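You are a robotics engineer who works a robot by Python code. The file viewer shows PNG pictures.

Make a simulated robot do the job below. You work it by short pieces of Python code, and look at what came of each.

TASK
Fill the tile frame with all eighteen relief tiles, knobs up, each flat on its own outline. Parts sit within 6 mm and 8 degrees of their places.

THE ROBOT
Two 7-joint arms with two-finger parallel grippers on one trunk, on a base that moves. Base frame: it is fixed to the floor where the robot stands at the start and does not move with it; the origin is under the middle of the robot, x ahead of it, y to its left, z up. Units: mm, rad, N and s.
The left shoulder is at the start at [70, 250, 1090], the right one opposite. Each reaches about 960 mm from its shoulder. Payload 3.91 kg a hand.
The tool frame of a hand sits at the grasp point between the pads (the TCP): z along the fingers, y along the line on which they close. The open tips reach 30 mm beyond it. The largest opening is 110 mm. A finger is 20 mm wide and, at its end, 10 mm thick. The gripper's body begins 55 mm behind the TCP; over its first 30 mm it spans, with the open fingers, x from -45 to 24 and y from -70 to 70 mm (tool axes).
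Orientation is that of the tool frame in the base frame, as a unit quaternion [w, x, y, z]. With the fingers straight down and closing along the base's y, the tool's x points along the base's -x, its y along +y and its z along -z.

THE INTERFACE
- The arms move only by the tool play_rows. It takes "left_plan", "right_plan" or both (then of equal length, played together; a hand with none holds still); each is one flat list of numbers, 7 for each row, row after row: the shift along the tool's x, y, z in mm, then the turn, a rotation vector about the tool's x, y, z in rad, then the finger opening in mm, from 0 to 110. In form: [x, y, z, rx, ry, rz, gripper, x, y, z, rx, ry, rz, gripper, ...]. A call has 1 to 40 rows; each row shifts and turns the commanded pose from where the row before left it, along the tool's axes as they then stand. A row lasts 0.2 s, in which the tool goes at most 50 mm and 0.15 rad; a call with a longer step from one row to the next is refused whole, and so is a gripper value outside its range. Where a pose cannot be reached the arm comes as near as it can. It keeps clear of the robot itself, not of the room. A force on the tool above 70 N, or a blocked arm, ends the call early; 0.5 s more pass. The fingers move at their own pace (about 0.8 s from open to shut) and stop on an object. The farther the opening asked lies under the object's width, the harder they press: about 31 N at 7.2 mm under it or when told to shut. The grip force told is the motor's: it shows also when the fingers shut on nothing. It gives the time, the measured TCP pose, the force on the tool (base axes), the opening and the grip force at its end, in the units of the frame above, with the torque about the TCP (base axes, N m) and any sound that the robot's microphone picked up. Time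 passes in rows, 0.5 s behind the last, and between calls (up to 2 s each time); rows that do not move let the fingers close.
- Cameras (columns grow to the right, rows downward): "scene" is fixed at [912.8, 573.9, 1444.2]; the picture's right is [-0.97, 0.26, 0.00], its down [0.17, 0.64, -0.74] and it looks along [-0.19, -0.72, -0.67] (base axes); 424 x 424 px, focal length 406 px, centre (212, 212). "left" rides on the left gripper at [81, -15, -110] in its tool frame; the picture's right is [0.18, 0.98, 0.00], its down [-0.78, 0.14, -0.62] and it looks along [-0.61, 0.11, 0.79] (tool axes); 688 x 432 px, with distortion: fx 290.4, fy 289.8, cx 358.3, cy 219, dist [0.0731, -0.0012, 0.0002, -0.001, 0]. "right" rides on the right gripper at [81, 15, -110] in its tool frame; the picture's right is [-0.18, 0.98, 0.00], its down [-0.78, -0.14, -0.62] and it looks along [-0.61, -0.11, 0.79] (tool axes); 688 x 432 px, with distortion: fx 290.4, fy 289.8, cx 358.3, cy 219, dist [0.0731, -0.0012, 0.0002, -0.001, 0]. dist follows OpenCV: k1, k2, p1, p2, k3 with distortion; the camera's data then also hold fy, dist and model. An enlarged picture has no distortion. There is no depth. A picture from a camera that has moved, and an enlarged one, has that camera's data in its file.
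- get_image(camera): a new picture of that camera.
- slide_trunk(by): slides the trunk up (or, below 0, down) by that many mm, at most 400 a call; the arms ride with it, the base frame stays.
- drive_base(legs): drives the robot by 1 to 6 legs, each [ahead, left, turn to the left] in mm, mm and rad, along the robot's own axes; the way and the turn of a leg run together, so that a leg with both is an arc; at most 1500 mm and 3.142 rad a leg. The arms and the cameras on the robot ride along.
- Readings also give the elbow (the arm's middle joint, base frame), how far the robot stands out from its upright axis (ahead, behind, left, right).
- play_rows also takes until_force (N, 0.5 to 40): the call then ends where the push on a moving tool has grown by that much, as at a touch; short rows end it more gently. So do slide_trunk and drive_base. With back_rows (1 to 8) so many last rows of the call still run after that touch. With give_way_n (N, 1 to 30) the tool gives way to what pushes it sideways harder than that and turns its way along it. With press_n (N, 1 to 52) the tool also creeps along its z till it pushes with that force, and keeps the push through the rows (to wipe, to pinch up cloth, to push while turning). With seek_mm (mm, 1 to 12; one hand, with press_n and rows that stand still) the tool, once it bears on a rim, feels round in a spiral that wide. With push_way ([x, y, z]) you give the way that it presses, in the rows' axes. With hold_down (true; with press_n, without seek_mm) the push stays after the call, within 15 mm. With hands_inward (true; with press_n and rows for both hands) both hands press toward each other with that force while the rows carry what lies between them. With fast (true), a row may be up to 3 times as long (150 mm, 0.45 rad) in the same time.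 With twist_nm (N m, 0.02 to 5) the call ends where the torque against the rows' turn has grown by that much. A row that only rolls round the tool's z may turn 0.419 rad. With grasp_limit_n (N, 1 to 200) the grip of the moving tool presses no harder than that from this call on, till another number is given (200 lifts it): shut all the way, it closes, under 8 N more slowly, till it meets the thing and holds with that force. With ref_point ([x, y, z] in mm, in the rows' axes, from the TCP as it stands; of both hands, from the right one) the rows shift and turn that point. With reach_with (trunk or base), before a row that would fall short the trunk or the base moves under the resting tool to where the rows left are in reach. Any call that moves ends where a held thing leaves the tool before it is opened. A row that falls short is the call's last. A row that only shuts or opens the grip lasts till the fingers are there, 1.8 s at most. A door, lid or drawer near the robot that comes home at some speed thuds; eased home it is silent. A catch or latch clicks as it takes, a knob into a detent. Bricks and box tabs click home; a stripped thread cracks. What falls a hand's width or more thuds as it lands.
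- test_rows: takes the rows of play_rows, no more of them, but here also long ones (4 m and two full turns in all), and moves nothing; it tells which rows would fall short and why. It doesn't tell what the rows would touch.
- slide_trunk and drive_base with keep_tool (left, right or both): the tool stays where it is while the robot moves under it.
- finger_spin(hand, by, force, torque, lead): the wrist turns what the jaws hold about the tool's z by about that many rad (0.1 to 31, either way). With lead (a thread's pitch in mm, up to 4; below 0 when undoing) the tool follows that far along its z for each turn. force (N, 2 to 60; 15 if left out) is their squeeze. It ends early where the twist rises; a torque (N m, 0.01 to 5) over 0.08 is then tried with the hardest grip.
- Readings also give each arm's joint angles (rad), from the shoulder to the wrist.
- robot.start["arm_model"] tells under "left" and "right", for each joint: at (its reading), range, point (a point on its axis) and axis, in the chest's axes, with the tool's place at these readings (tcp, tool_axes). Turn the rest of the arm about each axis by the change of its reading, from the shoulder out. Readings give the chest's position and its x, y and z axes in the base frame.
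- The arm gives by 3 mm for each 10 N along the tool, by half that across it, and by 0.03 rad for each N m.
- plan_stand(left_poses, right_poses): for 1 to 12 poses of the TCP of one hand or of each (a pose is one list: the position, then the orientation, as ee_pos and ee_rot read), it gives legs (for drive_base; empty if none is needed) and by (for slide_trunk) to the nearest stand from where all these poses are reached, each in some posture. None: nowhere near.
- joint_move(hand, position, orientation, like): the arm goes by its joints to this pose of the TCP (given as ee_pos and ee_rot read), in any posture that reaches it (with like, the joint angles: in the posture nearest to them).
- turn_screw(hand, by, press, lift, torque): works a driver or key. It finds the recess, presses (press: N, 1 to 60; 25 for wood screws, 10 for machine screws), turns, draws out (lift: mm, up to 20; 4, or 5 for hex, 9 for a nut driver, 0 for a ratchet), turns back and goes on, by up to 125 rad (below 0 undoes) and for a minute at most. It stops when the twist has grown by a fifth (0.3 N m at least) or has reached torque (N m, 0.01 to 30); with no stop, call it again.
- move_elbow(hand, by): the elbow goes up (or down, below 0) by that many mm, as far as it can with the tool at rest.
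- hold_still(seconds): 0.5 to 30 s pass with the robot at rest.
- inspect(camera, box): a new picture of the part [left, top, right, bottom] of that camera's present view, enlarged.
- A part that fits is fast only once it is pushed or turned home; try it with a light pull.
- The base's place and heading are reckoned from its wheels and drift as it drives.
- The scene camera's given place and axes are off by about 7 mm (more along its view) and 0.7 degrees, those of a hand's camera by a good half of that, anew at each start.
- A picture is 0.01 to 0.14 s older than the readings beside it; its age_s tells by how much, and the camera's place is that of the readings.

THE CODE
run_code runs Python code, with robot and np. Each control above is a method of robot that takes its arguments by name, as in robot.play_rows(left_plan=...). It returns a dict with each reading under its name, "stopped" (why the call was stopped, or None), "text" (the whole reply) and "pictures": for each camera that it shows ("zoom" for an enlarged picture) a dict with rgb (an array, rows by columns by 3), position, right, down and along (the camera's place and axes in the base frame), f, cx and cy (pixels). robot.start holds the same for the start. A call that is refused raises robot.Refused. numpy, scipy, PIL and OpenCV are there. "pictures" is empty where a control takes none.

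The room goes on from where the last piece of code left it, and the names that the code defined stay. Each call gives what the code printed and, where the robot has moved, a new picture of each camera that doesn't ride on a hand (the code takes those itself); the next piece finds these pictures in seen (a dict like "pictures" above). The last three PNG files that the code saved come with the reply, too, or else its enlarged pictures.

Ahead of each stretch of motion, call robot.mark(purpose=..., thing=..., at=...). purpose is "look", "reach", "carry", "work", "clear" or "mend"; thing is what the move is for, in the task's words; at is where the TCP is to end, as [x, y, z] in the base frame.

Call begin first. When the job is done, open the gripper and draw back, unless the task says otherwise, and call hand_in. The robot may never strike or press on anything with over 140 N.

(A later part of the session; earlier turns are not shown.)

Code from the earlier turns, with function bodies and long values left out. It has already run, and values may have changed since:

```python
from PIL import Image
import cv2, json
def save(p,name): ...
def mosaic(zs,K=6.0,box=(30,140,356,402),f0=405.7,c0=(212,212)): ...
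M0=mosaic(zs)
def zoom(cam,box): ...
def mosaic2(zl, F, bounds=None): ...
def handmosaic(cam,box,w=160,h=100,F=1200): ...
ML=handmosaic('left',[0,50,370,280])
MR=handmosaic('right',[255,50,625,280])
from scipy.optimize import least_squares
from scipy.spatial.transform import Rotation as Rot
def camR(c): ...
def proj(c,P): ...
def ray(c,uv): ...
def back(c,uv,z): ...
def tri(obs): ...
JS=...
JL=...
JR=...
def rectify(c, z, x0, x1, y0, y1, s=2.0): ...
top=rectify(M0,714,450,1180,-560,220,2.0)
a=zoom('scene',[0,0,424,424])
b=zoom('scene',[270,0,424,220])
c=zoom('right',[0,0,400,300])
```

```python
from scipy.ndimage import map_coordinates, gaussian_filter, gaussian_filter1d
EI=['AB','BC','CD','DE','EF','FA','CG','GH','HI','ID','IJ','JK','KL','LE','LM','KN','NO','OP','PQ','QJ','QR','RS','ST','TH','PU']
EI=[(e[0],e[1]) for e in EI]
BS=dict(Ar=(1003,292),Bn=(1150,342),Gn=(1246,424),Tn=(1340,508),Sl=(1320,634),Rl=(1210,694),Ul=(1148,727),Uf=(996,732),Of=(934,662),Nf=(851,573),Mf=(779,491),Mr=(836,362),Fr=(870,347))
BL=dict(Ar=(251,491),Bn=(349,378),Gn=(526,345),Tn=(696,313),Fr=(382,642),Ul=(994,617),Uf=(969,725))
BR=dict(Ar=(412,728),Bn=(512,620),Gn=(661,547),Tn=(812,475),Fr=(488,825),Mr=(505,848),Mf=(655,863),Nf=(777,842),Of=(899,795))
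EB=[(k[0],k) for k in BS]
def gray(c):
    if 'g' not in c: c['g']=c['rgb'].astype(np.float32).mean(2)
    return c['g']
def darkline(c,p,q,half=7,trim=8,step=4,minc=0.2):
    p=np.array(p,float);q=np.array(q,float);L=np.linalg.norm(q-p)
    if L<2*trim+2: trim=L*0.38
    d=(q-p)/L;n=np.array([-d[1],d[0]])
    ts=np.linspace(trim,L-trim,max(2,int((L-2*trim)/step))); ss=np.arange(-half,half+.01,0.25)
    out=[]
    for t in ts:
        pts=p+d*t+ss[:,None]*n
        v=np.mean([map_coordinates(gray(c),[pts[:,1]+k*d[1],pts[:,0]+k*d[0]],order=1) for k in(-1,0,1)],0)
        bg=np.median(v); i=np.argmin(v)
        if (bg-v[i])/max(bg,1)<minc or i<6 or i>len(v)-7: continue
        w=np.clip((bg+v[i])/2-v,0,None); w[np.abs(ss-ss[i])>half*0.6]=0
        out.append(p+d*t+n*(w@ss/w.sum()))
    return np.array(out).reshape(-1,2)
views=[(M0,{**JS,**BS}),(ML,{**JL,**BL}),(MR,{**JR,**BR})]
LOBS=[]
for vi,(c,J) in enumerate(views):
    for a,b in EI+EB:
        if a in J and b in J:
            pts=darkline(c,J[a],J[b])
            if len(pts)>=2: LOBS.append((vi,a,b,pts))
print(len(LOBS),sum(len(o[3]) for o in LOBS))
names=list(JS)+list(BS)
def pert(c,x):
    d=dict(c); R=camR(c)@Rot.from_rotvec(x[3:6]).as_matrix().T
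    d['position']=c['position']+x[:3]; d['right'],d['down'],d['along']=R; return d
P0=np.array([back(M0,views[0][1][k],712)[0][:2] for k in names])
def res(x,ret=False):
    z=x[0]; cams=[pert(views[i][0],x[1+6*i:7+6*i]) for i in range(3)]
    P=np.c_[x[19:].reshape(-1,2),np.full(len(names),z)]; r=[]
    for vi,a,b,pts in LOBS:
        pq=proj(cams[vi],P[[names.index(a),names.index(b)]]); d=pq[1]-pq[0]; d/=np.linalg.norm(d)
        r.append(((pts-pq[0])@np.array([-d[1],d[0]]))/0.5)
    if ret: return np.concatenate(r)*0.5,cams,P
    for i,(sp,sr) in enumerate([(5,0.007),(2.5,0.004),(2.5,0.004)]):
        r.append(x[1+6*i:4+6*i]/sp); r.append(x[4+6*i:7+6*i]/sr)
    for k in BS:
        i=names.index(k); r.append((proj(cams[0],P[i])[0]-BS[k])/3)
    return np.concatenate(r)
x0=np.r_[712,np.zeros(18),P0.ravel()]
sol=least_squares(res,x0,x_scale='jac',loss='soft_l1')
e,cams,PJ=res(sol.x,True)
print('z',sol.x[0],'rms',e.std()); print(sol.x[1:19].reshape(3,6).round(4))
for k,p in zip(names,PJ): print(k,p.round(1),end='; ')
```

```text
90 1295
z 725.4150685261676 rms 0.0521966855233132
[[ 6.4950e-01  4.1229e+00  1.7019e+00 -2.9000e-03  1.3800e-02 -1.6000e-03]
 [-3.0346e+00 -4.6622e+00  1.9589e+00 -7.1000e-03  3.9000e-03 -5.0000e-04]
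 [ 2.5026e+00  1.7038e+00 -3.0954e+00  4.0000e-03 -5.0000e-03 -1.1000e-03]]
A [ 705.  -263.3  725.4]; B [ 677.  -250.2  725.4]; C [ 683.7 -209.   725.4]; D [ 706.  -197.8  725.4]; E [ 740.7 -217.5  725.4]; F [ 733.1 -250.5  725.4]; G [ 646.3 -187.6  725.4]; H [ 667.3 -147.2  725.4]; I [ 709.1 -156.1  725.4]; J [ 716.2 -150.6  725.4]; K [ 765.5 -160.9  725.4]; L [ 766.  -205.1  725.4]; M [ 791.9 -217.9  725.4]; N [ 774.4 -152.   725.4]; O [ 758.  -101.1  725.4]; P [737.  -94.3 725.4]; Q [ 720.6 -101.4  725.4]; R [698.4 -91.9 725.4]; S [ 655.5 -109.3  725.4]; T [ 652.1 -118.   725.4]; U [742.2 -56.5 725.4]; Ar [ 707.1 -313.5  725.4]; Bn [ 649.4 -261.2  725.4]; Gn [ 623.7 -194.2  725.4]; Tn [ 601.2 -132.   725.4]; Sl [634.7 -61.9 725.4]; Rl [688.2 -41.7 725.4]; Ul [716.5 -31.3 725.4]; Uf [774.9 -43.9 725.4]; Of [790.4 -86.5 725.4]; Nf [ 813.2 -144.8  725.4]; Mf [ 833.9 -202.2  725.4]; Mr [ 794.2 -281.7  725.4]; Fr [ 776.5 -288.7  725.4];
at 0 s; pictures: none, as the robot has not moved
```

```python
CS,CL,CR=cams
for nm,o in dict(teal=[(CS,(1566,692)),(CL,(1082,279)),(CR,(1222,318))],org=[(CS,(1305,779)),(CL,(1120,569)),(CR,(1202,574))],org2=[(CS,(967,179)),(CL,(20,486)),(CR,(265,775))],yel=[(CS,(1139,866)),(CL,(1170,716))],corner=[(CS,(1744,760)),(CL,(1202,55)),(CR,(1320,81))],fr=[(CS,(1480,577)),(CL,(875,229)),(CR,(990,351))],fr2=[(CS,(1070,227)),(CL,(96,386)),(CR,(327,679))]).items():
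    P,e=tri(o); print(nm,P.round(1),e)
def crop(c,box,k=4):
    im=c['rgb'][box[1]:box[3],box[0]:box[2]]
    return cv2.resize(im,None,fx=k,fy=k,interpolation=cv2.INTER_CUBIC)
def gam(im,g=0.7): return (255*(im/255.)**g).astype(np.uint8)
A=gam(crop(M0,(1455,640,1655,810),4)); B=gam(crop(M0,(1040,800,1240,1000),4)); 
Image.fromarray(np.hstack([np.pad(A,((0,120),(0,0),(0,0))),B])).save('a.png')
b=zoom('right',[500,85,600,150]); save(b,'b.png')
c=zoom('left',[10,185,110,250]); save(c,'c.png')
```

```text
teal [558.3   6.9 743.3] [0.2, 0.3, 0.2]
org [671.1  23.5 742.9] [0.4, 0.4, 0.0]
org2 [ 708.4 -383.6  742.7] [0.3, 0.5, 0.3]
yel [742.6  47.5 742.4] [0.8, 0.8]
corner [490.7  37.  716.6] [0.7, 1.2, 0.6]
fr [560.9 -67.6 731.5] [3.0, 3.7, 0.9]
fr2 [ 665.4 -345.1  733.6] [0.3, 0.4, 0.4]
at 0 s; pictures: a.png, b.png, c.png
```

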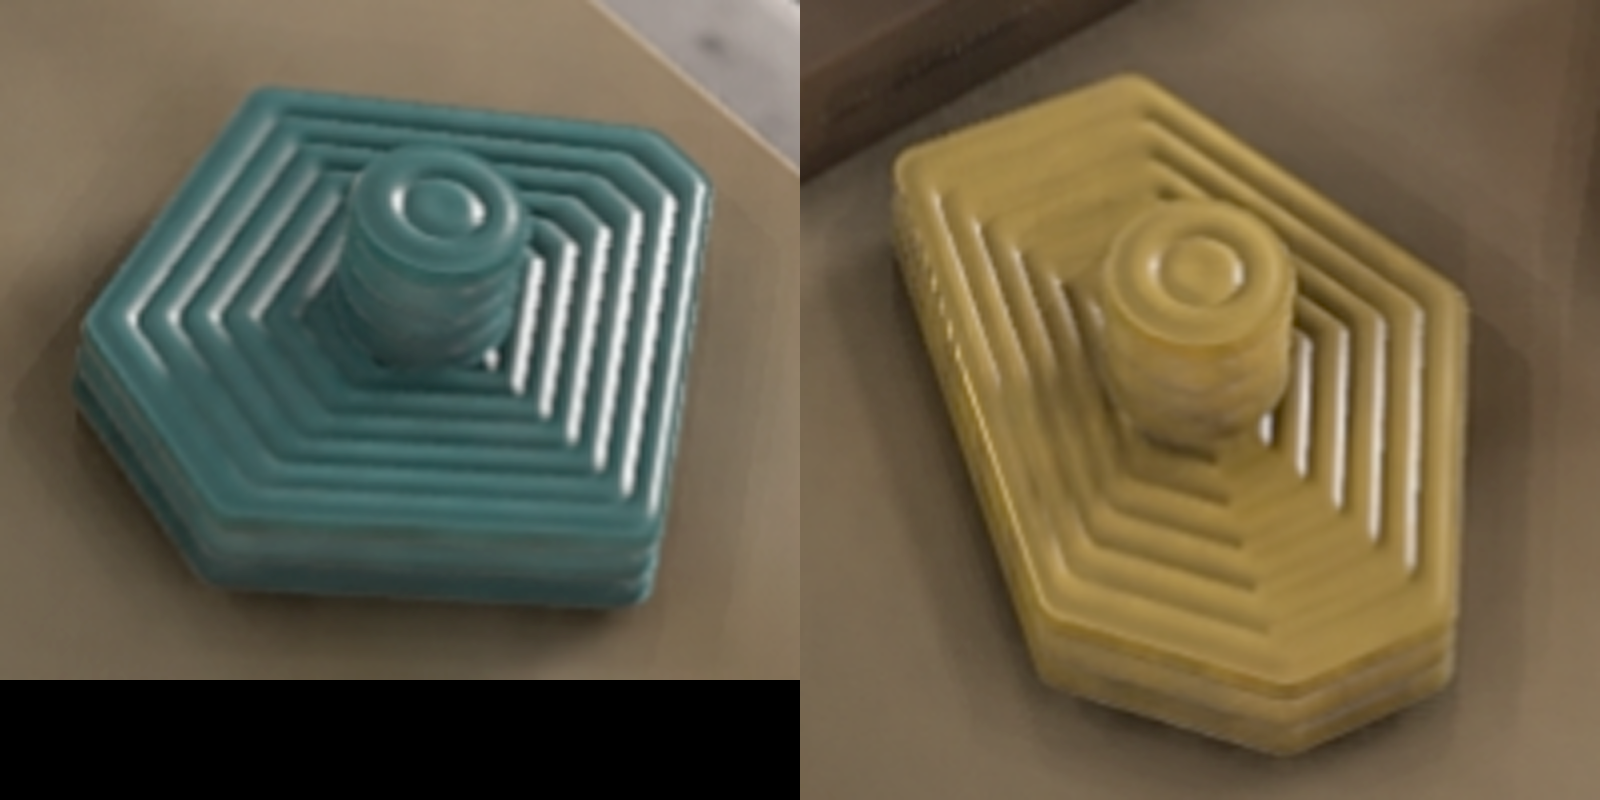

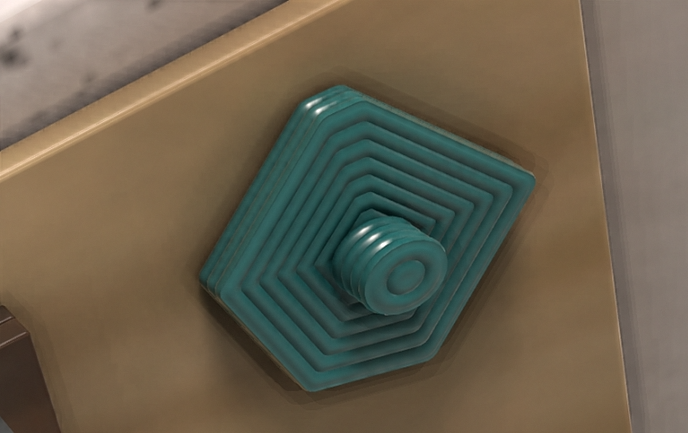

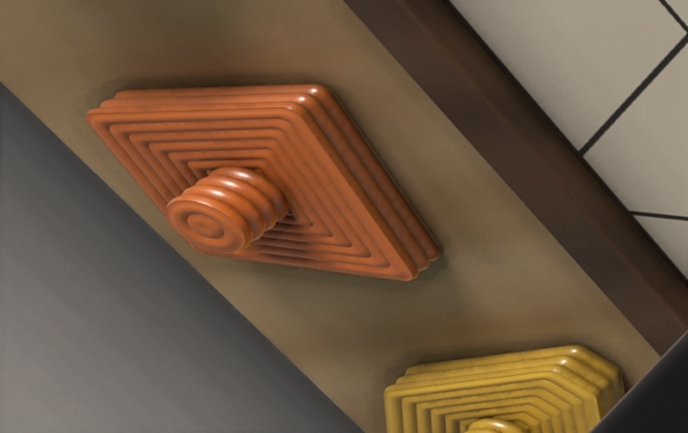

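```python
ZF=sol.x[0]
def edgepts(c,p,q,half=6,n=30,sign=0):
    p=np.array(p,float);q=np.array(q,float);d=(q-p)/np.linalg.norm(q-p);nn=np.array([-d[1],d[0]])
    ss=np.arange(-half,half+.01,0.25);out=[]
    for t in np.linspace(0,1,n):
        o=p+(q-p)*t; pts=o+ss[:,None]*nn
        v=np.mean([map_coordinates(gray(c),[pts[:,1]+k*d[1],pts[:,0]+k*d[0]],order=1) for k in(-2,-1,0,1,2)],0)
        g=gaussian_filter1d(v,3,order=1); g=np.abs(g) if sign==0 else g*sign
        i=np.argmax(g[3:-3])+3; den=g[i-1]-2*g[i]+g[i+1]
        out.append(o+nn*(ss[i]+(0.125*(g[i-1]-g[i+1])/den if den<0 else 0)))
    return np.array(out)
def fitline(P):
    m=np.ones(len(P),bool)
    for _ in range(5):
        c=P[m].mean(0); d=np.linalg.svd(P[m]-c)[2][0]; r=(P-c)@np.array([-d[1],d[0]]); m=np.abs(r)<max(2.5*np.median(np.abs(r)),0.02)
    return c,d,r[m].std()
segs=dict(near=(CS,(1075,273),(1410,568)),right=(CS,(720,409),(1050,270)),left=(CS,(1050,779),(1410,583)),far=(CS,(718,422),(1030,772)))
for k,(c,p,q) in segs.items():
    P=back(c,edgepts(c,p,q),ZF)[:,:2]; cc,d,s=fitline(P); print(k,cc.round(2),np.degrees(np.arctan2(d[1],d[0]))%90,s)
def rect2(c,z,o,ang,u0,u1,v0,v1,s=4.0):
    H=int((u1-u0)*s);W=int((v1-v0)*s); vv,uu=np.mgrid[0:H,0:W]
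    U=u1-(vv.ravel()+.5)/s; V=v1-(uu.ravel()+.5)/s
    P=np.c_[o[0]+U*np.cos(ang)-V*np.sin(ang),o[1]+U*np.sin(ang)+V*np.cos(ang),np.full(H*W,z)]
    q=proj(c,P).astype(np.float32)
    return cv2.remap(c['rgb'],q[:,0].reshape(H,W),q[:,1].reshape(H,W),cv2.INTER_CUBIC)
for nm,c in zip('abc',cams):
    Image.fromarray(gam(rect2(c,ZF,(716,-170),np.radians(20.5),-125,125,-165,165,4))).save(nm+'.png')
```

```text
near [ 625.87 -198.57] 20.53922460465175 0.02404181930700919
right [ 772.59 -290.17] 20.526772263189088 0.04313538610868355
left [681.37 -44.46] 20.538026366235812 0.022779766106623144
far [ 808.58 -131.89] 20.558265651520415 0.021524603725466364
at 0 s; pictures: a.png, b.png, c.png
```

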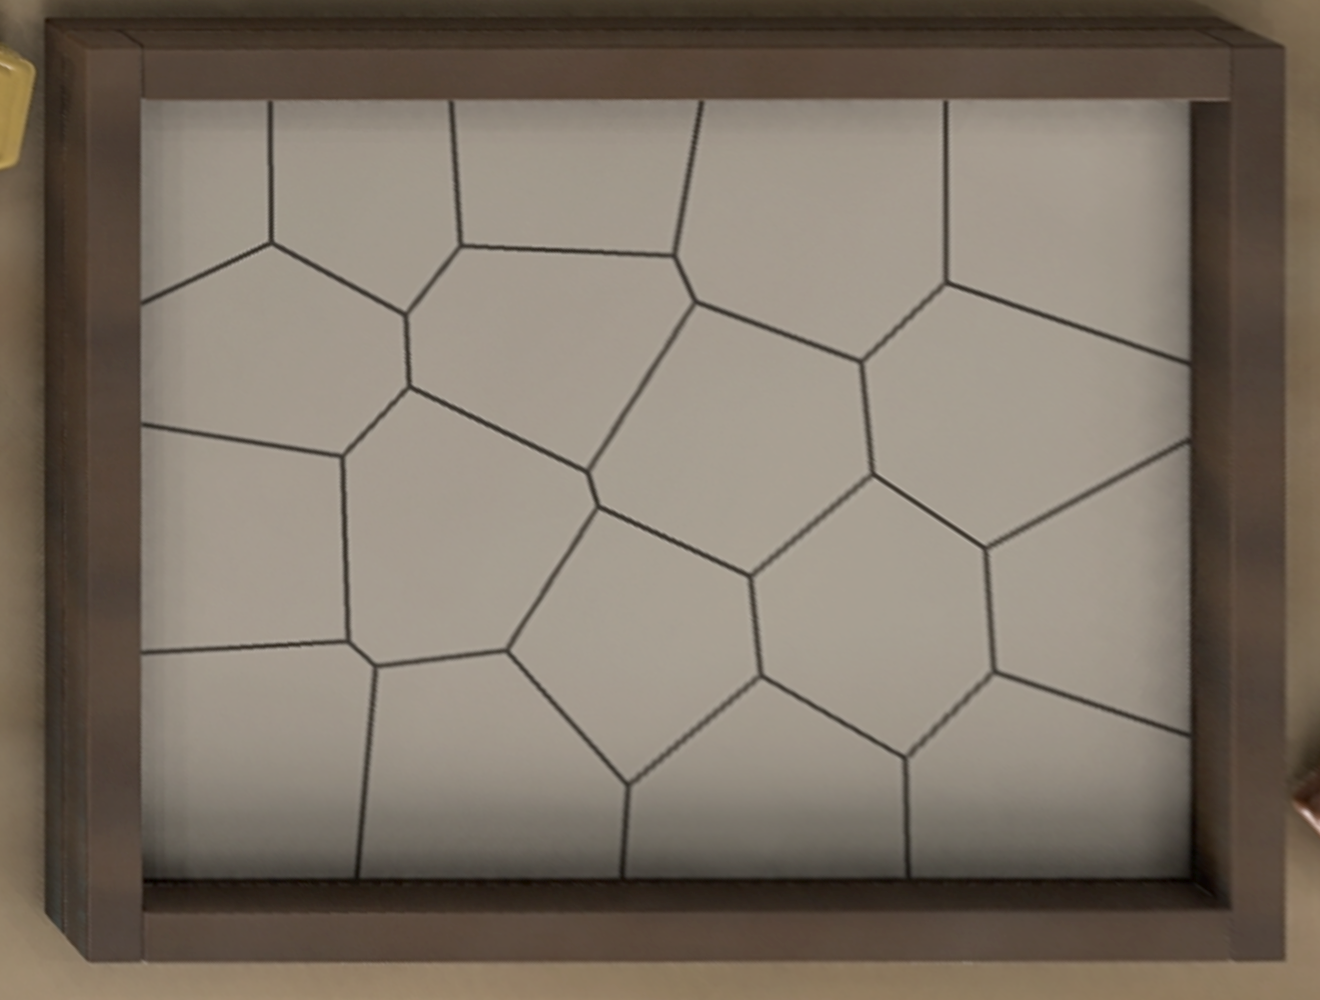

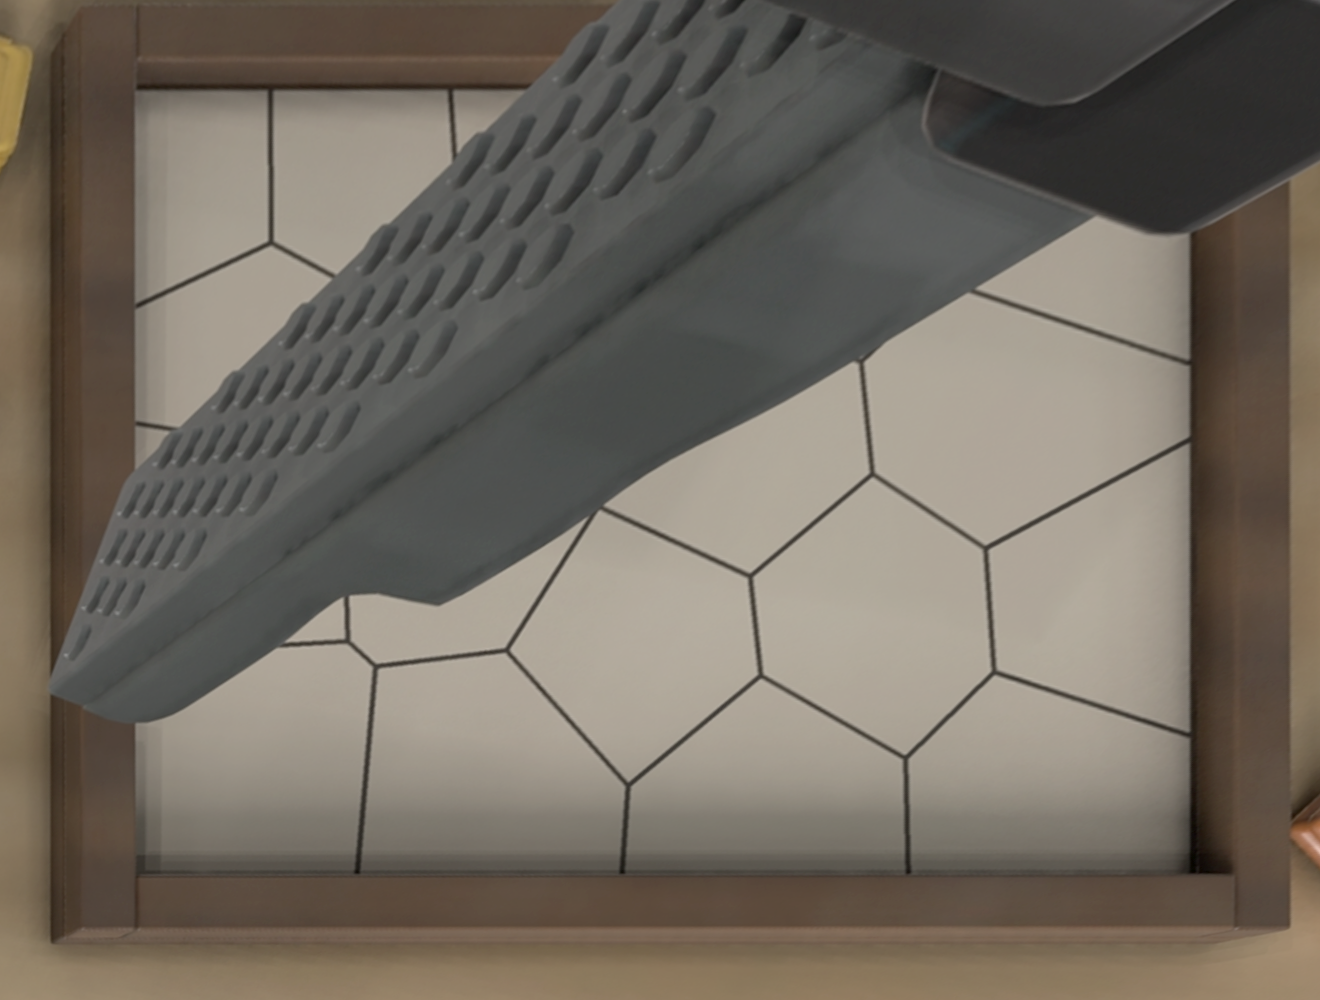

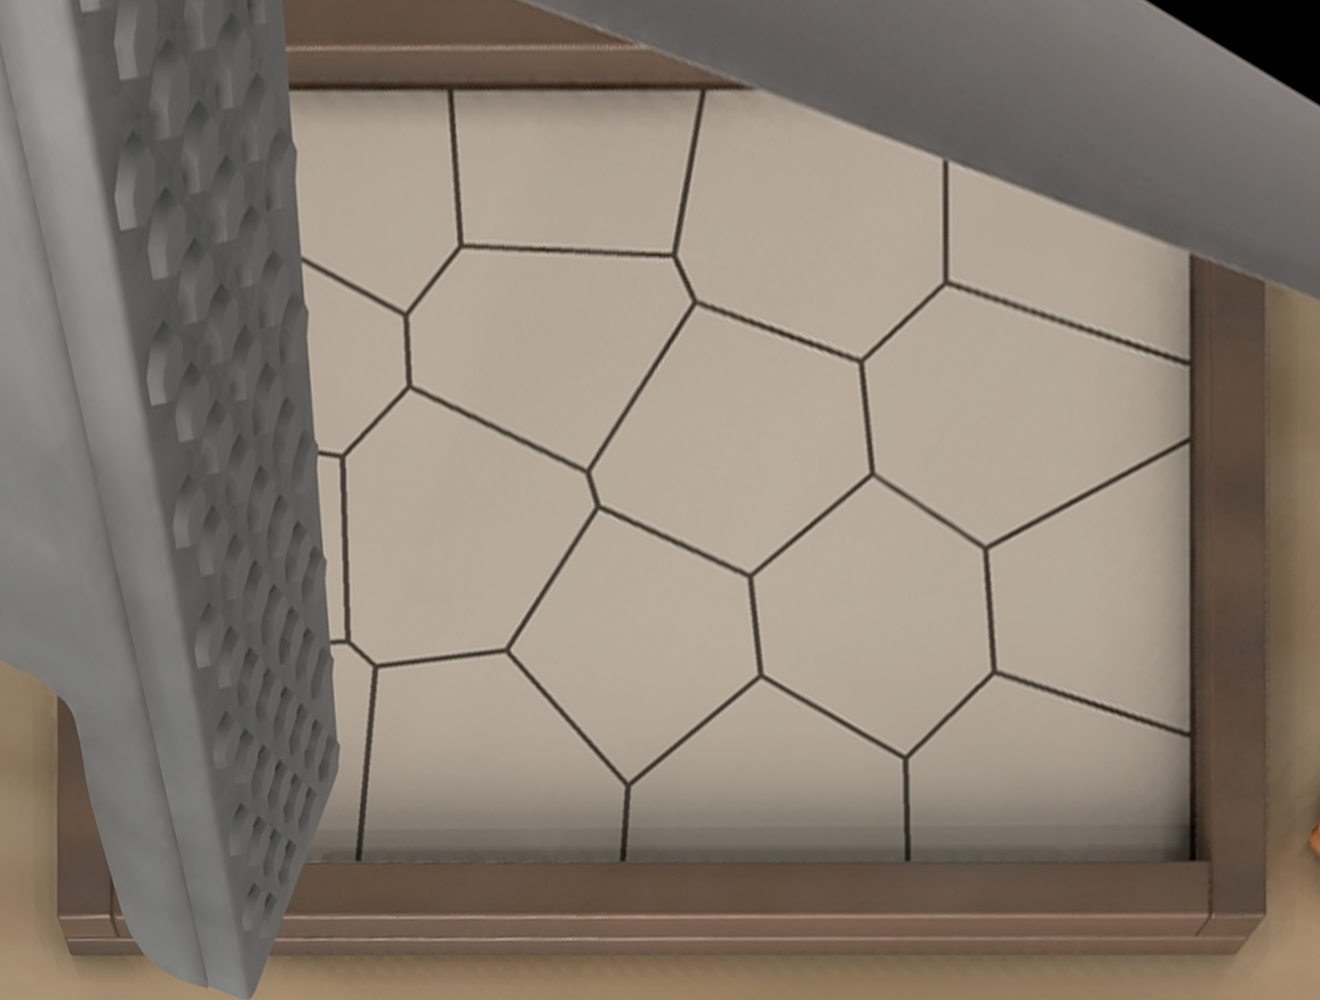

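```python
ANG=np.radians(20.54); ORG=np.array([716.,-170.])
def R2(a): return np.array([[np.cos(a),-np.sin(a)],[np.sin(a),np.cos(a)]])
def toB(P): return (np.asarray(P)[...,:2]-ORG)@R2(ANG)
def toW(Q): return np.asarray(Q)[...,:2]@R2(ANG).T+ORG
JB={k:toB(p) for k,p in zip(names,PJ)}
bnd=dict(n=125-881.5/4,f=125-87.5/4,r=165-1193.5/4,l=165-121/4)
print(bnd)
def cells(bnd):
    J=dict(JB)
    for k in BS:
        a=JB[k[0]];d=JB[k]-a;ax=0 if k[1] in'nf' else 1
        J[k]=a+d*(bnd[k[1]]-a[ax])/d[ax]
    for a in 'nf':
        for b in 'rl': J[a+b]=np.array([bnd[a],bnd[b]])
    CE=['A B Bn nr Ar','B C G Gn Bn','G H T Tn Gn','T S Sl nl Tn','S R Rl Sl','R Q P U Ul Rl','U Uf fl Ul','U P O Of Uf','O N Nf Of','N K L M Mf Nf','M Mr fr Mf','M L E F Fr Mr','F A Ar Fr','A B C D E F','C D I H G','D E L K J I','J K N O P Q','H I J Q R S T']
    out=[]
    for s in CE:
        P=np.array([J[k] for k in s.split()]); 
        if np.sum(P[:,0]*np.roll(P[:,1],-1)-P[:,1]*np.roll(P[:,0],-1))<0: P=P[::-1]
        out.append(P)
    return out
def centroid(P):
    Q=np.roll(P,-1,0); cr=P[:,0]*Q[:,1]-P[:,1]*Q[:,0]; return ((P+Q)*cr[:,None]).sum(0)/(3*cr.sum())
def inset(P,g):
    d=np.roll(P,-1,0)-P; d/=np.linalg.norm(d,axis=1)[:,None]; n=np.c_[-d[:,1],d[:,0]]; c=(n*P).sum(1)+g
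    return np.array([np.linalg.solve(np.array([n[i-1],n[i]]),[c[i-1],c[i]]) for i in range(len(P))])
CELLS=cells(bnd)
KN=dict(o1=(967,179),o2=(786,218),y1=(622,286),o3=(404,360),t1=(190,443),t2=(491,471),o4=(282,555),t3=(638,560),b1=(358,698),t4=(697,735),t5=(457,853),b2=(820,889),b3=(570,1023),b4=(957,1065),b5=(676,1230),y2=(1139,866),o5=(1305,779),t6=(1566,692))
ZK=743.0
KW={k:back(CS,v,ZK)[0] for k,v in KN.items()}
def feat(rgb,col):
    f=gaussian_filter(rgb.astype(np.float32),(0.7,0.7,0))+3; R,G,B=f[...,0],f[...,1],f[...,2]
    if col=='o': return np.log(R/G)
    if col=='y': return np.log(G/B)
    if col=='t': return np.log(G/R)
    if col=='b': return np.log(B/R)
FS={c:feat(M0['rgb'],c) for c in 'oytb'}
for k in ['o2','y1','y2','t4','b2']:
    u,v=KN[k]; print(k,np.median(FS[k[0]][v+20:v+45,u-30:u+30]),FS[k[0]][930,1000])
TH=dict(o=0.42,y=0.62,t=0.1,b=0.0)
from scipy.ndimage import label,binary_fill_holes,binary_opening
MASK={};vis=M0['rgb'].copy()
for k,(u,v) in KN.items():
    m=binary_opening(FS[k[0]]>TH[k[0]],iterations=2); lb,_=label(m); ids=lb[v-5:v+30,u-10:u+10]; i=np.bincount(ids[ids>0]).argmax()
    m=binary_fill_holes(lb==i); MASK[k]=m
    cs=cv2.findContours(m.astype(np.uint8),0,1)[0]; cv2.drawContours(vis,cs,-1,(255,255,255),1)
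Image.fromarray(vis[100:1420,80:1700]).save('a.png')
```

```text
{'n': -95.375, 'f': 103.125, 'r': -133.375, 'l': 134.75}
o2 0.6400943 0.20164381
y1 0.84666 0.31741613
y2 0.77760696 0.31741613
t4 0.53901106 -0.20164385
b2 0.53244746 -0.5190599
at 0 s; pictures: a.png
```

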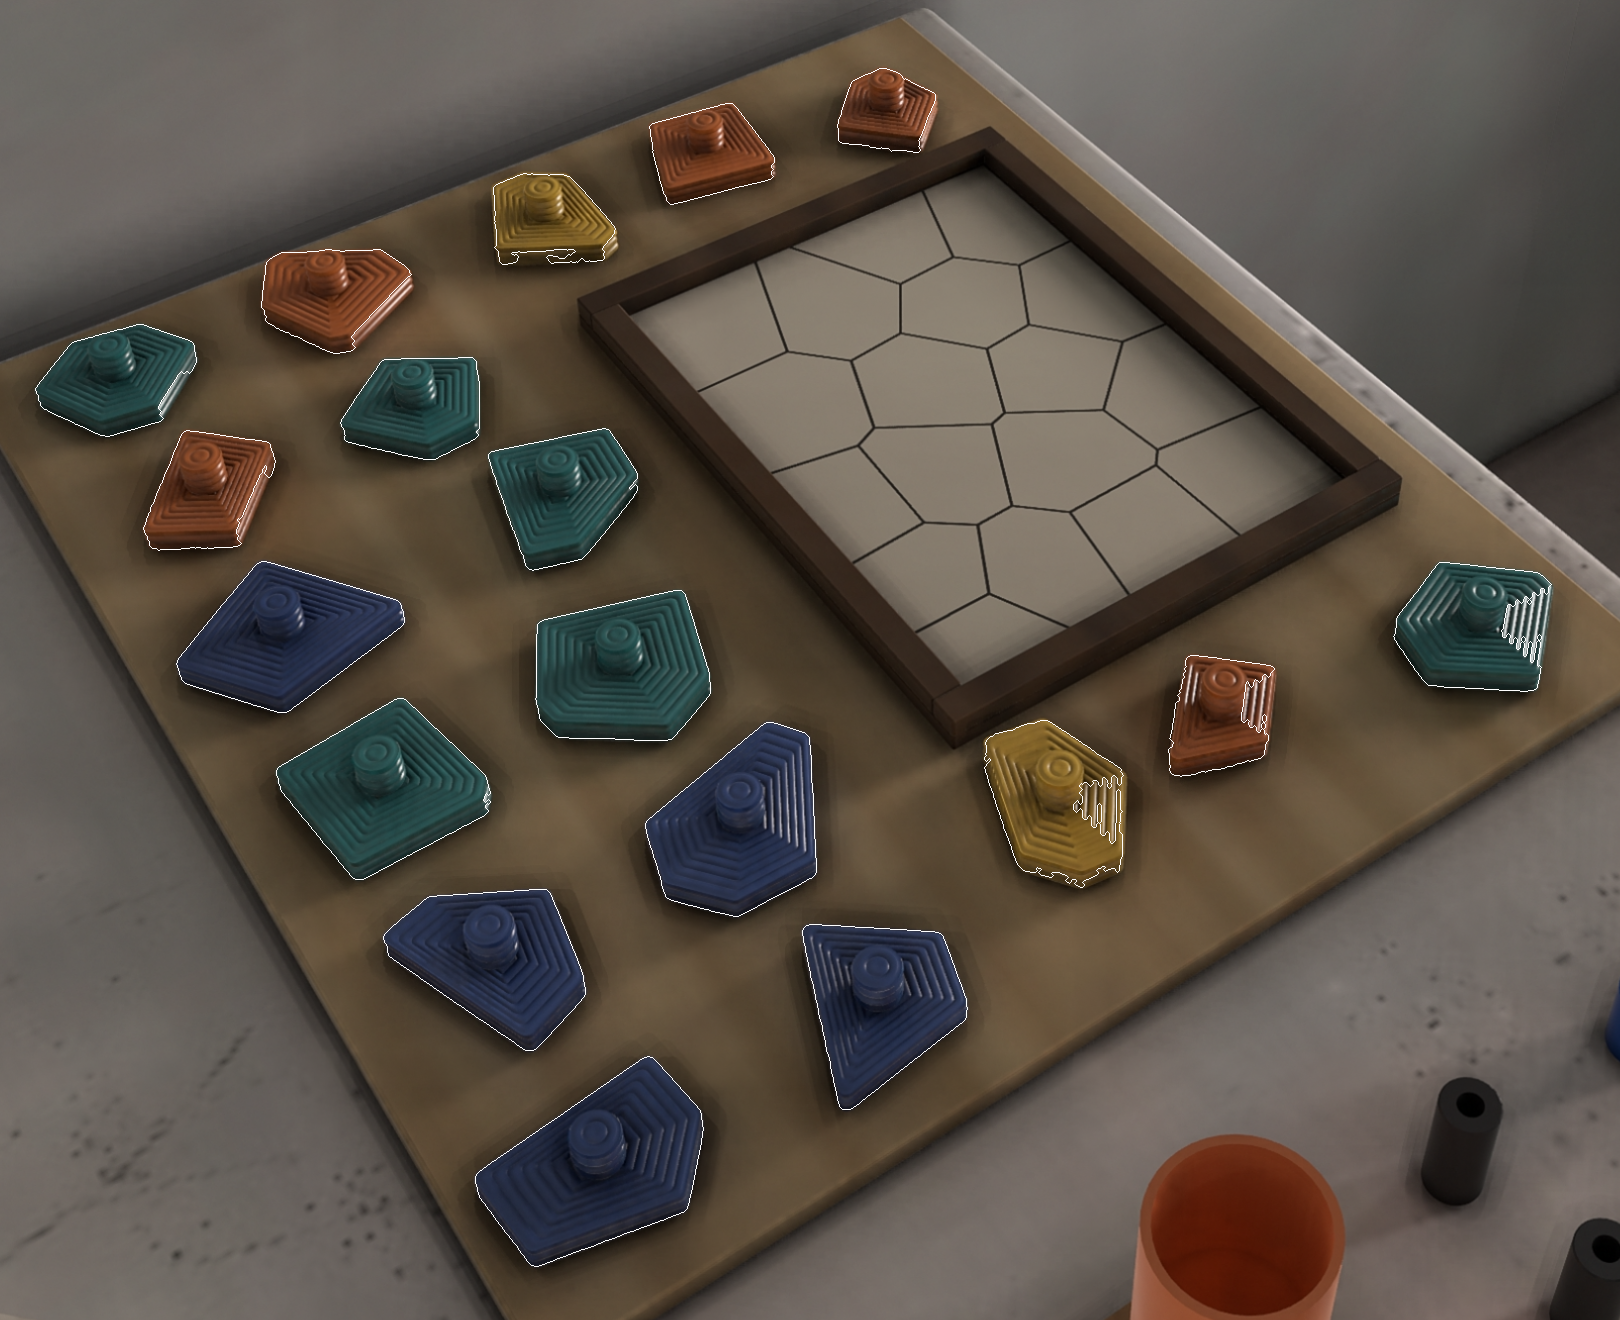

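```python
from scipy.optimize import linear_sum_assignment
DIRS=np.c_[np.cos(np.linspace(0,2*np.pi,72,endpoint=False)),np.sin(np.linspace(0,2*np.pi,72,endpoint=False))]
HULL={k:cv2.convexHull(np.argwhere(m)[:,::-1].astype(np.int32))[:,0].astype(float) for k,m in MASK.items()}
SUP={k:(h@DIRS.T).max(0)+0.5 for k,h in HULL.items()}
CEN=[centroid(P) for P in CELLS]
def tilepts(ci,xy,th,g=2.0,z0=717.5,z1=727.):
    P=(inset(CELLS[ci],g)-CEN[ci])@R2(th+ANG).T+xy
    return np.r_[np.c_[P,np.full(len(P),z0)],np.c_[P,np.full(len(P),z1)]]
keys=list(KN); COST=np.zeros((18,18));BEST={}
A1=np.c_[DIRS,np.ones(72)]; PI=np.linalg.pinv(DIRS)
for a,k in enumerate(keys):
    for ci in range(18):
        cs=[]
        for th in np.radians(np.arange(-180,180,2.)):
            s=(proj(CS,tilepts(ci,KW[k][:2],th))@DIRS.T).max(0); r=SUP[k]-s; r=r-DIRS@(PI@r); cs.append(np.sqrt((r**2).mean()))
        cs=np.array(cs); i=cs.argmin(); COST[a,ci]=cs[i]
        far=np.abs((np.arange(180)-i+90)%180-90)>15
        BEST[k,ci]=(-180+2*i,cs[far].min())
ra,ca=linear_sum_assignment(COST)
MATCH={}
for a,ci in zip(ra,ca):
    k=keys[a]; o=np.argsort(COST[a]); MATCH[k]=ci
    print(k,'cell',ci,'cost %.2f'%COST[a,ci],'ang',BEST[k,ci][0],'other ang cost %.2f'%BEST[k,ci][1],'top3',[(int(j),round(COST[a,j],1)) for j in o[:3]],KW[k][:2].round(0))
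```

```text
o1 cell 7 cost 0.95 ang 42 other ang cost 4.05 top3 [(7, np.float64(1.0)), (8, np.float64(4.5)), (5, np.float64(5.3))] [ 708. -384.]
o2 cell 4 cost 1.24 ang -10 other ang cost 3.87 top3 [(4, np.float64(1.2)), (15, np.float64(3.2)), (17, np.float64(3.7))] [ 800. -373.]
y1 cell 16 cost 1.87 ang -178 other ang cost 7.01 top3 [(16, np.float64(1.9)), (1, np.float64(4.2)), (17, np.float64(4.5))] [ 883. -340.]
o3 cell 17 cost 1.79 ang 148 other ang cost 4.99 top3 [(17, np.float64(1.8)), (2, np.float64(4.2)), (4, np.float64(4.5))] [ 984. -310.]
t1 cell 13 cost 1.83 ang -14 other ang cost 3.66 top3 [(13, np.float64(1.8)), (17, np.float64(4.0)), (14, np.float64(4.1))] [1076. -276.]
t2 cell 14 cost 1.43 ang 178 other ang cost 5.17 top3 [(14, np.float64(1.4)), (13, np.float64(2.9)), (17, np.float64(4.6))] [ 952. -226.]
o4 cell 8 cost 1.42 ang -38 other ang cost 4.27 top3 [(8, np.float64(1.4)), (5, np.float64(5.9)), (16, np.float64(6.4))] [1039. -195.]
t3 cell 2 cost 1.23 ang 168 other ang cost 8.59 top3 [(2, np.float64(1.2)), (11, np.float64(5.1)), (17, np.float64(5.7))] [ 899. -156.]
b1 cell 10 cost 1.07 ang -56 other ang cost 8.70 top3 [(10, np.float64(1.1)), (11, np.float64(8.1)), (3, np.float64(8.3))] [1013. -107.]
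t4 cell 9 cost 1.87 ang -108 other ang cost 5.96 top3 [(9, np.float64(1.9)), (3, np.float64(5.4)), (10, np.float64(8.2))] [889. -56.]
t5 cell 3 cost 1.60 ang -174 other ang cost 2.71 top3 [(3, np.float64(1.6)), (9, np.float64(5.4)), (10, np.float64(7.7))] [981. -21.]
b2 cell 11 cost 1.96 ang -58 other ang cost 11.49 top3 [(11, np.float64(2.0)), (2, np.float64(8.6)), (0, np.float64(9.7))] [857.  28.]
b3 cell 1 cost 1.51 ang -160 other ang cost 14.84 top3 [(1, np.float64(1.5)), (0, np.float64(5.3)), (16, np.float64(6.4))] [949.  63.]
b4 cell 12 cost 1.46 ang 68 other ang cost 12.29 top3 [(12, np.float64(1.5)), (2, np.float64(6.7)), (17, np.float64(7.8))] [825. 113.]
b5 cell 0 cost 1.54 ang 96 other ang cost 10.99 top3 [(0, np.float64(1.5)), (1, np.float64(8.5)), (11, np.float64(10.3))] [925. 150.]
y2 cell 5 cost 1.55 ang 168 other ang cost 6.35 top3 [(5, np.float64(1.5)), (16, np.float64(5.9)), (1, np.float64(6.2))] [743.  47.]
o5 cell 6 cost 1.51 ang -136 other ang cost 6.76 top3 [(6, np.float64(1.5)), (7, np.float64(9.0)), (8, np.float64(10.3))] [671.  23.]
t6 cell 15 cost 1.78 ang 72 other ang cost 6.60 top3 [(15, np.float64(1.8)), (4, np.float64(5.1)), (17, np.float64(5.3))] [558.   7.]
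at 0 s; pictures: none, as the robot has not moved
```

```python
PAR=dict(g=2.0,rho=1.5,h=10.0,z0=717.5)
def Rz(a): return Rot.from_euler('z',a).as_matrix()
def sil(c,ci,R,t,par=PAR,step=2.5,cellsP=None,margin=2.0):
    """tile frame: origin at cell centroid on the tile's underside. returns image points, normals, edge ids, 3D pts"""
    P=inset((cellsP or CELLS)[ci],par['g']+par['rho'])-CEN[ci]; rho=par['rho']
    cp=R.T@(c['position']-t); X=[];Nn=[];E=[];Dd=[]
    L0=np.linalg.norm(np.roll(CELLS[ci],-1,0)-CELLS[ci],axis=1)
    for i in range(len(P)):
        a,b=P[i],P[(i+1)%len(P)]; L=np.linalg.norm(b-a)
        if L0[i]<14: continue
        d=np.r_[(b-a)/L,0]; n=np.array([d[1],-d[0],0])
        k=max(2,int((L0[i]-8)/step)); s=np.linspace(margin,L-margin,k)
        facing=(cp-np.r_[a,0])@n>rho
        z=rho if facing else par['h']-rho
        ax=np.r_[a,z]+s[:,None]*d
        m=np.cross(ax-cp,d); m/=np.linalg.norm(m,axis=1)[:,None]; m*=np.sign(m@n)[:,None]
        X.append(ax+rho*m);Nn.append(m);E+= [i]*k;Dd.append(np.tile(d,(k,1)))
    X=np.concatenate(X)@R.T+t; Nn=np.concatenate(Nn)@R.T; Dd=np.concatenate(Dd)@R.T
    p=proj(c,X); dd=proj(c,X+Dd)-p; dd/=np.linalg.norm(dd,axis=1)[:,None]; nn=np.c_[dd[:,1],-dd[:,0]]
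    nn*=np.sign(((proj(c,X+Nn)-p)*nn).sum(1))[:,None]
    return p,nn,np.array(E),X
def getfeat(c,col):
    key='F'+col
    if key not in c: c[key]=feat(c['rgb'],col)
    return c[key]
def findedge(c,col,p,nn,half,ming=0.12):
    F=getfeat(c,col); ss=np.arange(-half,half+.01,0.25 if half<10 else 0.5); ds=ss[1]-ss[0]; tt=np.c_[-nn[:,1],nn[:,0]]
    v=0
    for k in(-1.5,0,1.5):
        q=p[:,None]+ss[None,:,None]*nn[:,None]+k*tt[:,None]; v=v+map_coordinates(F,[q[...,1],q[...,0]],order=1,mode='nearest')/3
    g=-gaussian_filter1d(v,1.2/ds,axis=1,order=1)/ds*3.0
    i=g[:,2:-2].argmax(1)+2; ar=np.arange(len(p)); den=g[ar,i-1]-2*g[ar,i]+g[ar,i+1]
    off=ss[i]+np.where(den<-1e-9,0.5*ds*(g[ar,i-1]-g[ar,i+1])/np.minimum(den,-1e-9),0).clip(-1,1)
    H,W=F.shape; ok=(g[ar,i]>ming)&(i>2)&(i<len(ss)-3)&(p[:,0]>half)&(p[:,1]>half)&(p[:,0]<W-half)&(p[:,1]<H-half)
    return p+off[:,None]*nn,ok
TP={k:np.r_[KW[k][:2],np.radians(BEST[k,MATCH[k]][0])+ANG] for k in keys}
VW=[(k,CS) for k in keys]+[(k,CL) for k in['t6','o5','y2','o2']]+[(k,CR) for k in['t6','o1']]
def unpack(x):
    par=dict(g=x[0],rho=1.5,h=x[1],z0=x[2]); b=dict(n=x[3],f=x[4],r=x[5],l=x[6]); return par,b,{k:x[7+3*i:10+3*i] for i,k in enumerate(keys)}
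x=np.r_[2,10,717.5,[bnd[k] for k in 'nfrl'],np.concatenate([TP[k] for k in keys])]
for half in(9,5,3):
    par,b,tp=unpack(x); cp=cells(b); OB=[]
    for k,c in VW:
        p,nn,E,_=sil(c,MATCH[k],Rz(tp[k][2]),np.r_[tp[k][:2],par['z0']],par,cellsP=cp); OB.append(findedge(c,k[0],p,nn,half))
    def rs(x,each=False):
        par,b,tp=unpack(x); cp=cells(b); r=[]
        for (k,c),(q,ok) in zip(VW,OB):
            p,nn,E,_=sil(c,MATCH[k],Rz(tp[k][2]),np.r_[tp[k][:2],par['z0']],par,cellsP=cp); r.append(((q-p)*nn).sum(1)[ok])
        return r if each else np.concatenate(r)
    s=least_squares(rs,x,loss='cauchy',f_scale=0.7,x_scale='jac',max_nfev=15); x=s.x
    print(x[:7].round(2),np.median(np.abs(s.fun)))
par,b,TP=unpack(x)
for (k,c),r in zip(VW,rs(x,True)):
    kn=back(CS,KN[k],ZK)[0][:2]
    print(k,MATCH[k],len(r),'med %.2f p90 %.2f'%(np.median(np.abs(r)),np.percentile(np.abs(r),90)),TP[k][:2].round(1),round(np.degrees(TP[k][2]-ANG),1),'knob off (tile)',((kn-TP[k][:2])@R2(TP[k][2])).round(1),'world',(kn-TP[k][:2]).round(1))
```

```text
[   2.     10.    717.5   -95.38  103.12 -133.38  134.75] 3.217919661303665
[   2.     10.    717.5   -95.38  103.12 -133.38  134.75] 2.6785494449234366
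[   2.     10.    717.5   -95.38  103.12 -133.38  134.75] 1.3049280228545777
o1 7 23 med 1.27 p90 1.38 [ 708.2 -383.6] 42.0 knob off (tile) [0. 0.] world [0. 0.]
o2 4 50 med 1.39 p90 1.57 [ 800.  -373.5] -10.0 knob off (tile) [0. 0.] world [0. 0.]
y1 16 44 med 0.94 p90 1.54 [ 882.9 -339.7] -178.0 knob off (tile) [0. 0.] world [0. 0.]
o3 17 18 med 1.19 p90 1.48 [ 983.8 -309.8] 148.0 knob off (tile) [0. 0.] world [0. 0.]
t1 13 39 med 1.31 p90 1.62 [1075.8 -275.6] -14.0 knob off (tile) [0. 0.] world [0. 0.]
t2 14 60 med 1.34 p90 1.58 [ 952.3 -225.6] 178.0 knob off (tile) [0. 0.] world [0. 0.]
o4 8 11 med 1.10 p90 1.16 [1039.1 -195.1] -38.0 knob off (tile) [0. 0.] world [0. 0.]
t3 2 50 med 0.27 p90 1.39 [ 898.6 -156.1] 168.0 knob off (tile) [0. 0.] world [0. 0.]
b1 10 71 med 1.59 p90 1.75 [1012.5 -107. ] -56.0 knob off (tile) [0. 0.] world [0. 0.]
t4 9 51 med 1.40 p90 1.50 [888.9 -55.6] -108.0 knob off (tile) [0. 0.] world [0. 0.]
t5 3 40 med 1.41 p90 1.48 [981.2 -20.9] -174.0 knob off (tile) [0. 0.] world [0. 0.]
b2 11 50 med 1.26 p90 1.69 [856.8  28.2] -58.0 knob off (tile) [0. 0.] world [0. 0.]
b3 1 36 med 1.42 p90 1.63 [949.3  62.9] -160.0 knob off (tile) [0. 0.] world [0. 0.]
b4 12 59 med 1.33 p90 1.66 [825.5 112.5] 68.0 knob off (tile) [0. 0.] world [0. 0.]
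b5 0 51 med 1.49 p90 1.79 [925.1 149.6] 96.0 knob off (tile) [0. 0.] world [0. 0.]
y2 5 25 med 0.92 p90 1.60 [743.  47.] 168.0 knob off (tile) [0. 0.] world [0. 0.]
o5 6 12 med 1.43 p90 1.56 [671.3  23.2] -136.0 knob off (tile) [0. 0.] world [0. 0.]
t6 15 51 med 1.41 p90 1.75 [558.3   6.9] 72.0 knob off (tile) [0. 0.] world [0. 0.]
t6 15 43 med 1.31 p90 1.44 [558.3   6.9] 72.0 knob off (tile) [0. 0.] world [0. 0.]
o5 6 21 med 1.16 p90 1.31 [671.3  23.2] -136.0 knob off (tile) [0. 0.] world [0. 0.]
y2 5 24 med 0.96 p90 1.52 [743.  47.] 168.0 knob off (tile) [0. 0.] world [0. 0.]
o2 4 23 med 0.38 p90 1.58 [ 800.  -373.5] -10.0 knob off (tile) [0. 0.] world [0. 0.]
t6 15 54 med 1.10 p90 1.42 [558.3   6.9] 72.0 knob off (tile) [0. 0.] world [0. 0.]
o1 7 35 med 1.32 p90 1.48 [ 708.2 -383.6] 42.0 knob off (tile) [0. 0.] world [0. 0.]
at 0 s; pictures: none, as the robot has not moved
```

```python
def gn(f,x,eps=1e-4,iters=5,c=0.7,nprior=0):
    x=np.array(x,float)
    for it in range(iters):
        r=f(x); Jm=np.array([(f(x+eps*e)-r)/eps for e in np.eye(len(x))]).T
        dx=np.zeros(len(x))
        for k in range(6):
            rr=r+Jm@dx; nd=len(r)-nprior
            cc=max(c,1.5*np.median(np.abs(rr[:nd]))) ; w=1/(1+(rr/cc)**2); w[nd:]=1
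            H=Jm.T@(Jm*w[:,None])+1e-9*np.eye(len(x)); dx=-np.linalg.solve(H,Jm.T@(w*r))
        x=x+dx
    return x,f(x),H
x=np.r_[1.2,10,717.5,[bnd[k] for k in 'nfrl'],np.concatenate([TP[k] for k in keys])]
for half in(10,6,4):
    par,b,tp=unpack(x); cp=cells(b); OB=[]
    for k,c in VW:
        p,nn,E,_=sil(c,MATCH[k],Rz(tp[k][2]),np.r_[tp[k][:2],par['z0']],par,cellsP=cp); OB.append(findedge(c,k[0],p,nn,half))
    x,r,H=gn(rs,x,iters=2)
    print(x[:7].round(2),np.median(np.abs(r)))
par,b,TP=unpack(x)
for (k,c),r in zip(VW,rs(x,True)):
    kn=back(CS,KN[k],ZK)[0][:2]
    print(k,MATCH[k],len(r),'med %.2f p90 %.2f'%(np.median(np.abs(r)),np.percentile(np.abs(r),90)),TP[k][:2].round(1),round(np.degrees(TP[k][2]-ANG),1),'knob off (tile)',((kn-TP[k][:2])@R2(TP[k][2])).round(1),'world',(kn-TP[k][:2]).round(1))
```

```text
[   0.95   11.62  717.53  -95.12  103.35 -133.    134.76] 0.3058967625139706
[   0.95   11.66  717.53  -95.09  103.32 -132.98  134.68] 0.2885762388245554
[   0.92   11.64  717.56  -95.03  103.25 -132.93  134.62] 0.2834094066943224
o1 7 45 med 0.52 p90 1.22 [ 708.7 -383.7] 42.3 knob off (tile) [-0.1  0.5] world [-0.5  0.2]
o2 4 73 med 0.40 p90 1.29 [ 801.1 -372.3] -11.2 knob off (tile) [-1.2 -1. ] world [-1.  -1.2]
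y1 16 53 med 0.36 p90 0.78 [ 882.4 -338.5] -178.5 knob off (tile) [-0.1  1.3] world [ 0.5 -1.2]
o3 17 59 med 0.24 p90 1.31 [ 983.2 -308.9] 145.7 knob off (tile) [-0.8  0.7] world [ 0.6 -0.9]
t1 13 59 med 0.25 p90 0.96 [1076.4 -274.4] -14.8 knob off (tile) [-0.7 -1.1] world [-0.6 -1.2]
t2 14 60 med 0.36 p90 0.76 [ 952.2 -224.7] 178.3 knob off (tile) [0.2 0.9] world [ 0.1 -0.9]
o4 8 52 med 0.25 p90 1.81 [1040.2 -194.8] -37.1 knob off (tile) [-0.9 -0.7] world [-1.  -0.4]
t3 2 70 med 0.63 p90 1.86 [ 898.5 -156.8] 166.3 knob off (tile) [-0.2 -0.7] world [0.1 0.7]
b1 10 83 med 0.22 p90 0.38 [1013.1 -105.7] -55.6 knob off (tile) [ 0.3 -1.4] world [-0.6 -1.3]
t4 9 71 med 0.29 p90 0.62 [888.9 -55.7] -107.6 knob off (tile) [-0.1 -0. ] world [-0.   0.1]
t5 3 76 med 0.13 p90 0.30 [981.9 -20.9] -173.8 knob off (tile) [ 0.6 -0.4] world [-0.7  0.1]
b2 11 72 med 0.15 p90 0.64 [857.1  28.4] -57.9 knob off (tile) [-0.2 -0.3] world [-0.3 -0.1]
b3 1 67 med 0.13 p90 0.31 [950.2  63.6] -160.3 knob off (tile) [ 1.  -0.1] world [-0.8 -0.6]
b4 12 72 med 0.17 p90 0.43 [826.  113.1] 68.7 knob off (tile) [-0.6  0.5] world [-0.5 -0.6]
b5 0 71 med 0.15 p90 0.54 [926.  150.3] 95.2 knob off (tile) [-0.2  1.1] world [-0.9 -0.7]
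y2 5 53 med 0.56 p90 2.06 [743.1  47.4] 168.7 knob off (tile) [0.1 0.3] world [-0.1 -0.3]
o5 6 46 med 0.27 p90 0.87 [671.4  23.3] -135.3 knob off (tile) [ 0.1 -0. ] world [-0.1 -0.1]
t6 15 63 med 0.36 p90 0.62 [558.9   7. ] 71.0 knob off (tile) [-0.1  0.6] world [-0.6 -0.1]
t6 15 63 med 0.48 p90 0.84 [558.9   7. ] 71.0 knob off (tile) [-0.1  0.6] world [-0.6 -0.1]
o5 6 50 med 0.61 p90 1.95 [671.4  23.3] -135.3 knob off (tile) [ 0.1 -0. ] world [-0.1 -0.1]
y2 5 60 med 1.16 p90 2.00 [743.1  47.4] 168.7 knob off (tile) [0.1 0.3] world [-0.1 -0.3]
o2 4 73 med 0.26 p90 1.19 [ 801.1 -372.3] -11.2 knob off (tile) [-1.2 -1. ] world [-1.  -1.2]
t6 15 63 med 0.24 p90 1.96 [558.9   7. ] 71.0 knob off (tile) [-0.1  0.6] world [-0.6 -0.1]
o1 7 55 med 0.79 p90 1.47 [ 708.7 -383.7] 42.3 knob off (tile) [-0.1  0.5] world [-0.5  0.2]
at 0 s; pictures: none, as the robot has not moved
```

```python
bnd=b; CELLS=cells(bnd); PAR=par
# keep CEN as the tile origin used in the fit
print('wall',toB(back(CR,[(20,0),(100,110),(190,235)],0)).round(0),toB(back(CS,[(1570,565),(1760,460),(1950,352)],0)).round(0))
print('cabinet foot',toB(back(CR,[(210,222),(380,112),(545,2)],0)).round(0))
print('table corner',toB(tri([(CR,(20,680)),(CS,(1005,108))])[0]),tri([(CR,(20,680)),(CS,(1005,108))]))
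print('table front',toB(back(CS,[(1300,345),(1900,845)],707)).round(0))
print('robot',toB([0,-2.5]),'elbow',toB([309.9,-573.4]))
for k in keys: print(k,toB(TP[k][:2]).round(0),end='; ')
print()
print('cup top',toB(back(CS,[(1322,1322)],820)))
a=zoom('scene',[324,160,424,360]); save(a,'a.png')
AM=robot.start['arm_model']
def fk(q,arm='right'):
    m=AM[arm]; R=np.eye(3); t=np.zeros(3); pts=[];axs=[]
    for i in range(7):
        p=np.array(m['point'][i]);a=np.array(m['axis'][i]);a/=np.linalg.norm(a)
        pts.append(R@p+t);axs.append(R@a)
        Ri=Rot.from_rotvec(a*(q[i]-m['at'][i])).as_matrix(); t=t+R@(p-Ri@p); R=R@Ri
    Rt=np.array(m['tool_axes']).T; u,_,v=np.linalg.svd(Rt)
    return R@np.array(m['tcp'])+t,R@(u@v),np.array(pts),np.array(axs)
p,R,pts,axs=fk(AM['right']['at'])
print(np.linalg.norm(pts[3]-pts[1]),np.linalg.norm(pts[5]-pts[3]),np.linalg.norm(p-pts[5]))
p,R,pts,axs=fk(np.zeros(7)); print(p.round(0),R.round(2),pts.round(0),axs.round(2))
```

```text
wall [[-396. -316.]
 [-295. -314.]
 [-167. -313.]] [[ -754.  -316.]
 [ -986.  -316.]
 [-1247.  -318.]]
cabinet foot [[-167. -289.]
 [-165. -102.]
 [-166.   64.]]
table corner [-165.38631547 -286.91860615] (array([ 661.79632217, -496.70610832,  703.09485669]), [0.4, 0.4])
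table front [[-165.  -36.]
 [-163.  332.]]
robot [-611.71281487  408.0682322 ] elbow [-521.82061032 -235.27010147]
o1 [ -82. -198.]; o2 [   9. -219.]; y1 [  97. -216.]; o3 [ 202. -224.]; t1 [ 301. -224.]; t2 [ 202. -134.]; o4 [ 295. -137.]; t3 [176. -52.]; b1 [301. -44.]; t4 [202.  46.]; t5 [301.  46.]; b2 [202. 136.]; b3 [301. 137.]; b4 [202. 227.]; b5 [309. 226.]; y2 [102. 194.]; o5 [ 26. 197.]; t6 [-85. 221.]; 
cup top [[191.83677303 397.20625012]]
400.47451854019374 370.5706410389252 190.00455257703697
[  70. -250. -959.] [[-1.  0.  0.]
 [ 0.  1. -0.]
 [-0. -0. -1.]] [[  66. -174.    1.]
 [  66. -249.    1.]
 [  66. -249. -119.]
 [  87. -250. -399.]
 [  68. -250. -518.]
 [  69. -250. -769.]
 [  69. -250. -824.]] [[ 0. -1.  0.]
 [-1. -0. -0.]
 [ 0. -0. -1.]
 [-0. -1.  0.]
 [ 0. -0. -1.]
 [-0. -1.  0.]
 [ 0. -0. -1.]]
at 0 s; pictures: a.png
```

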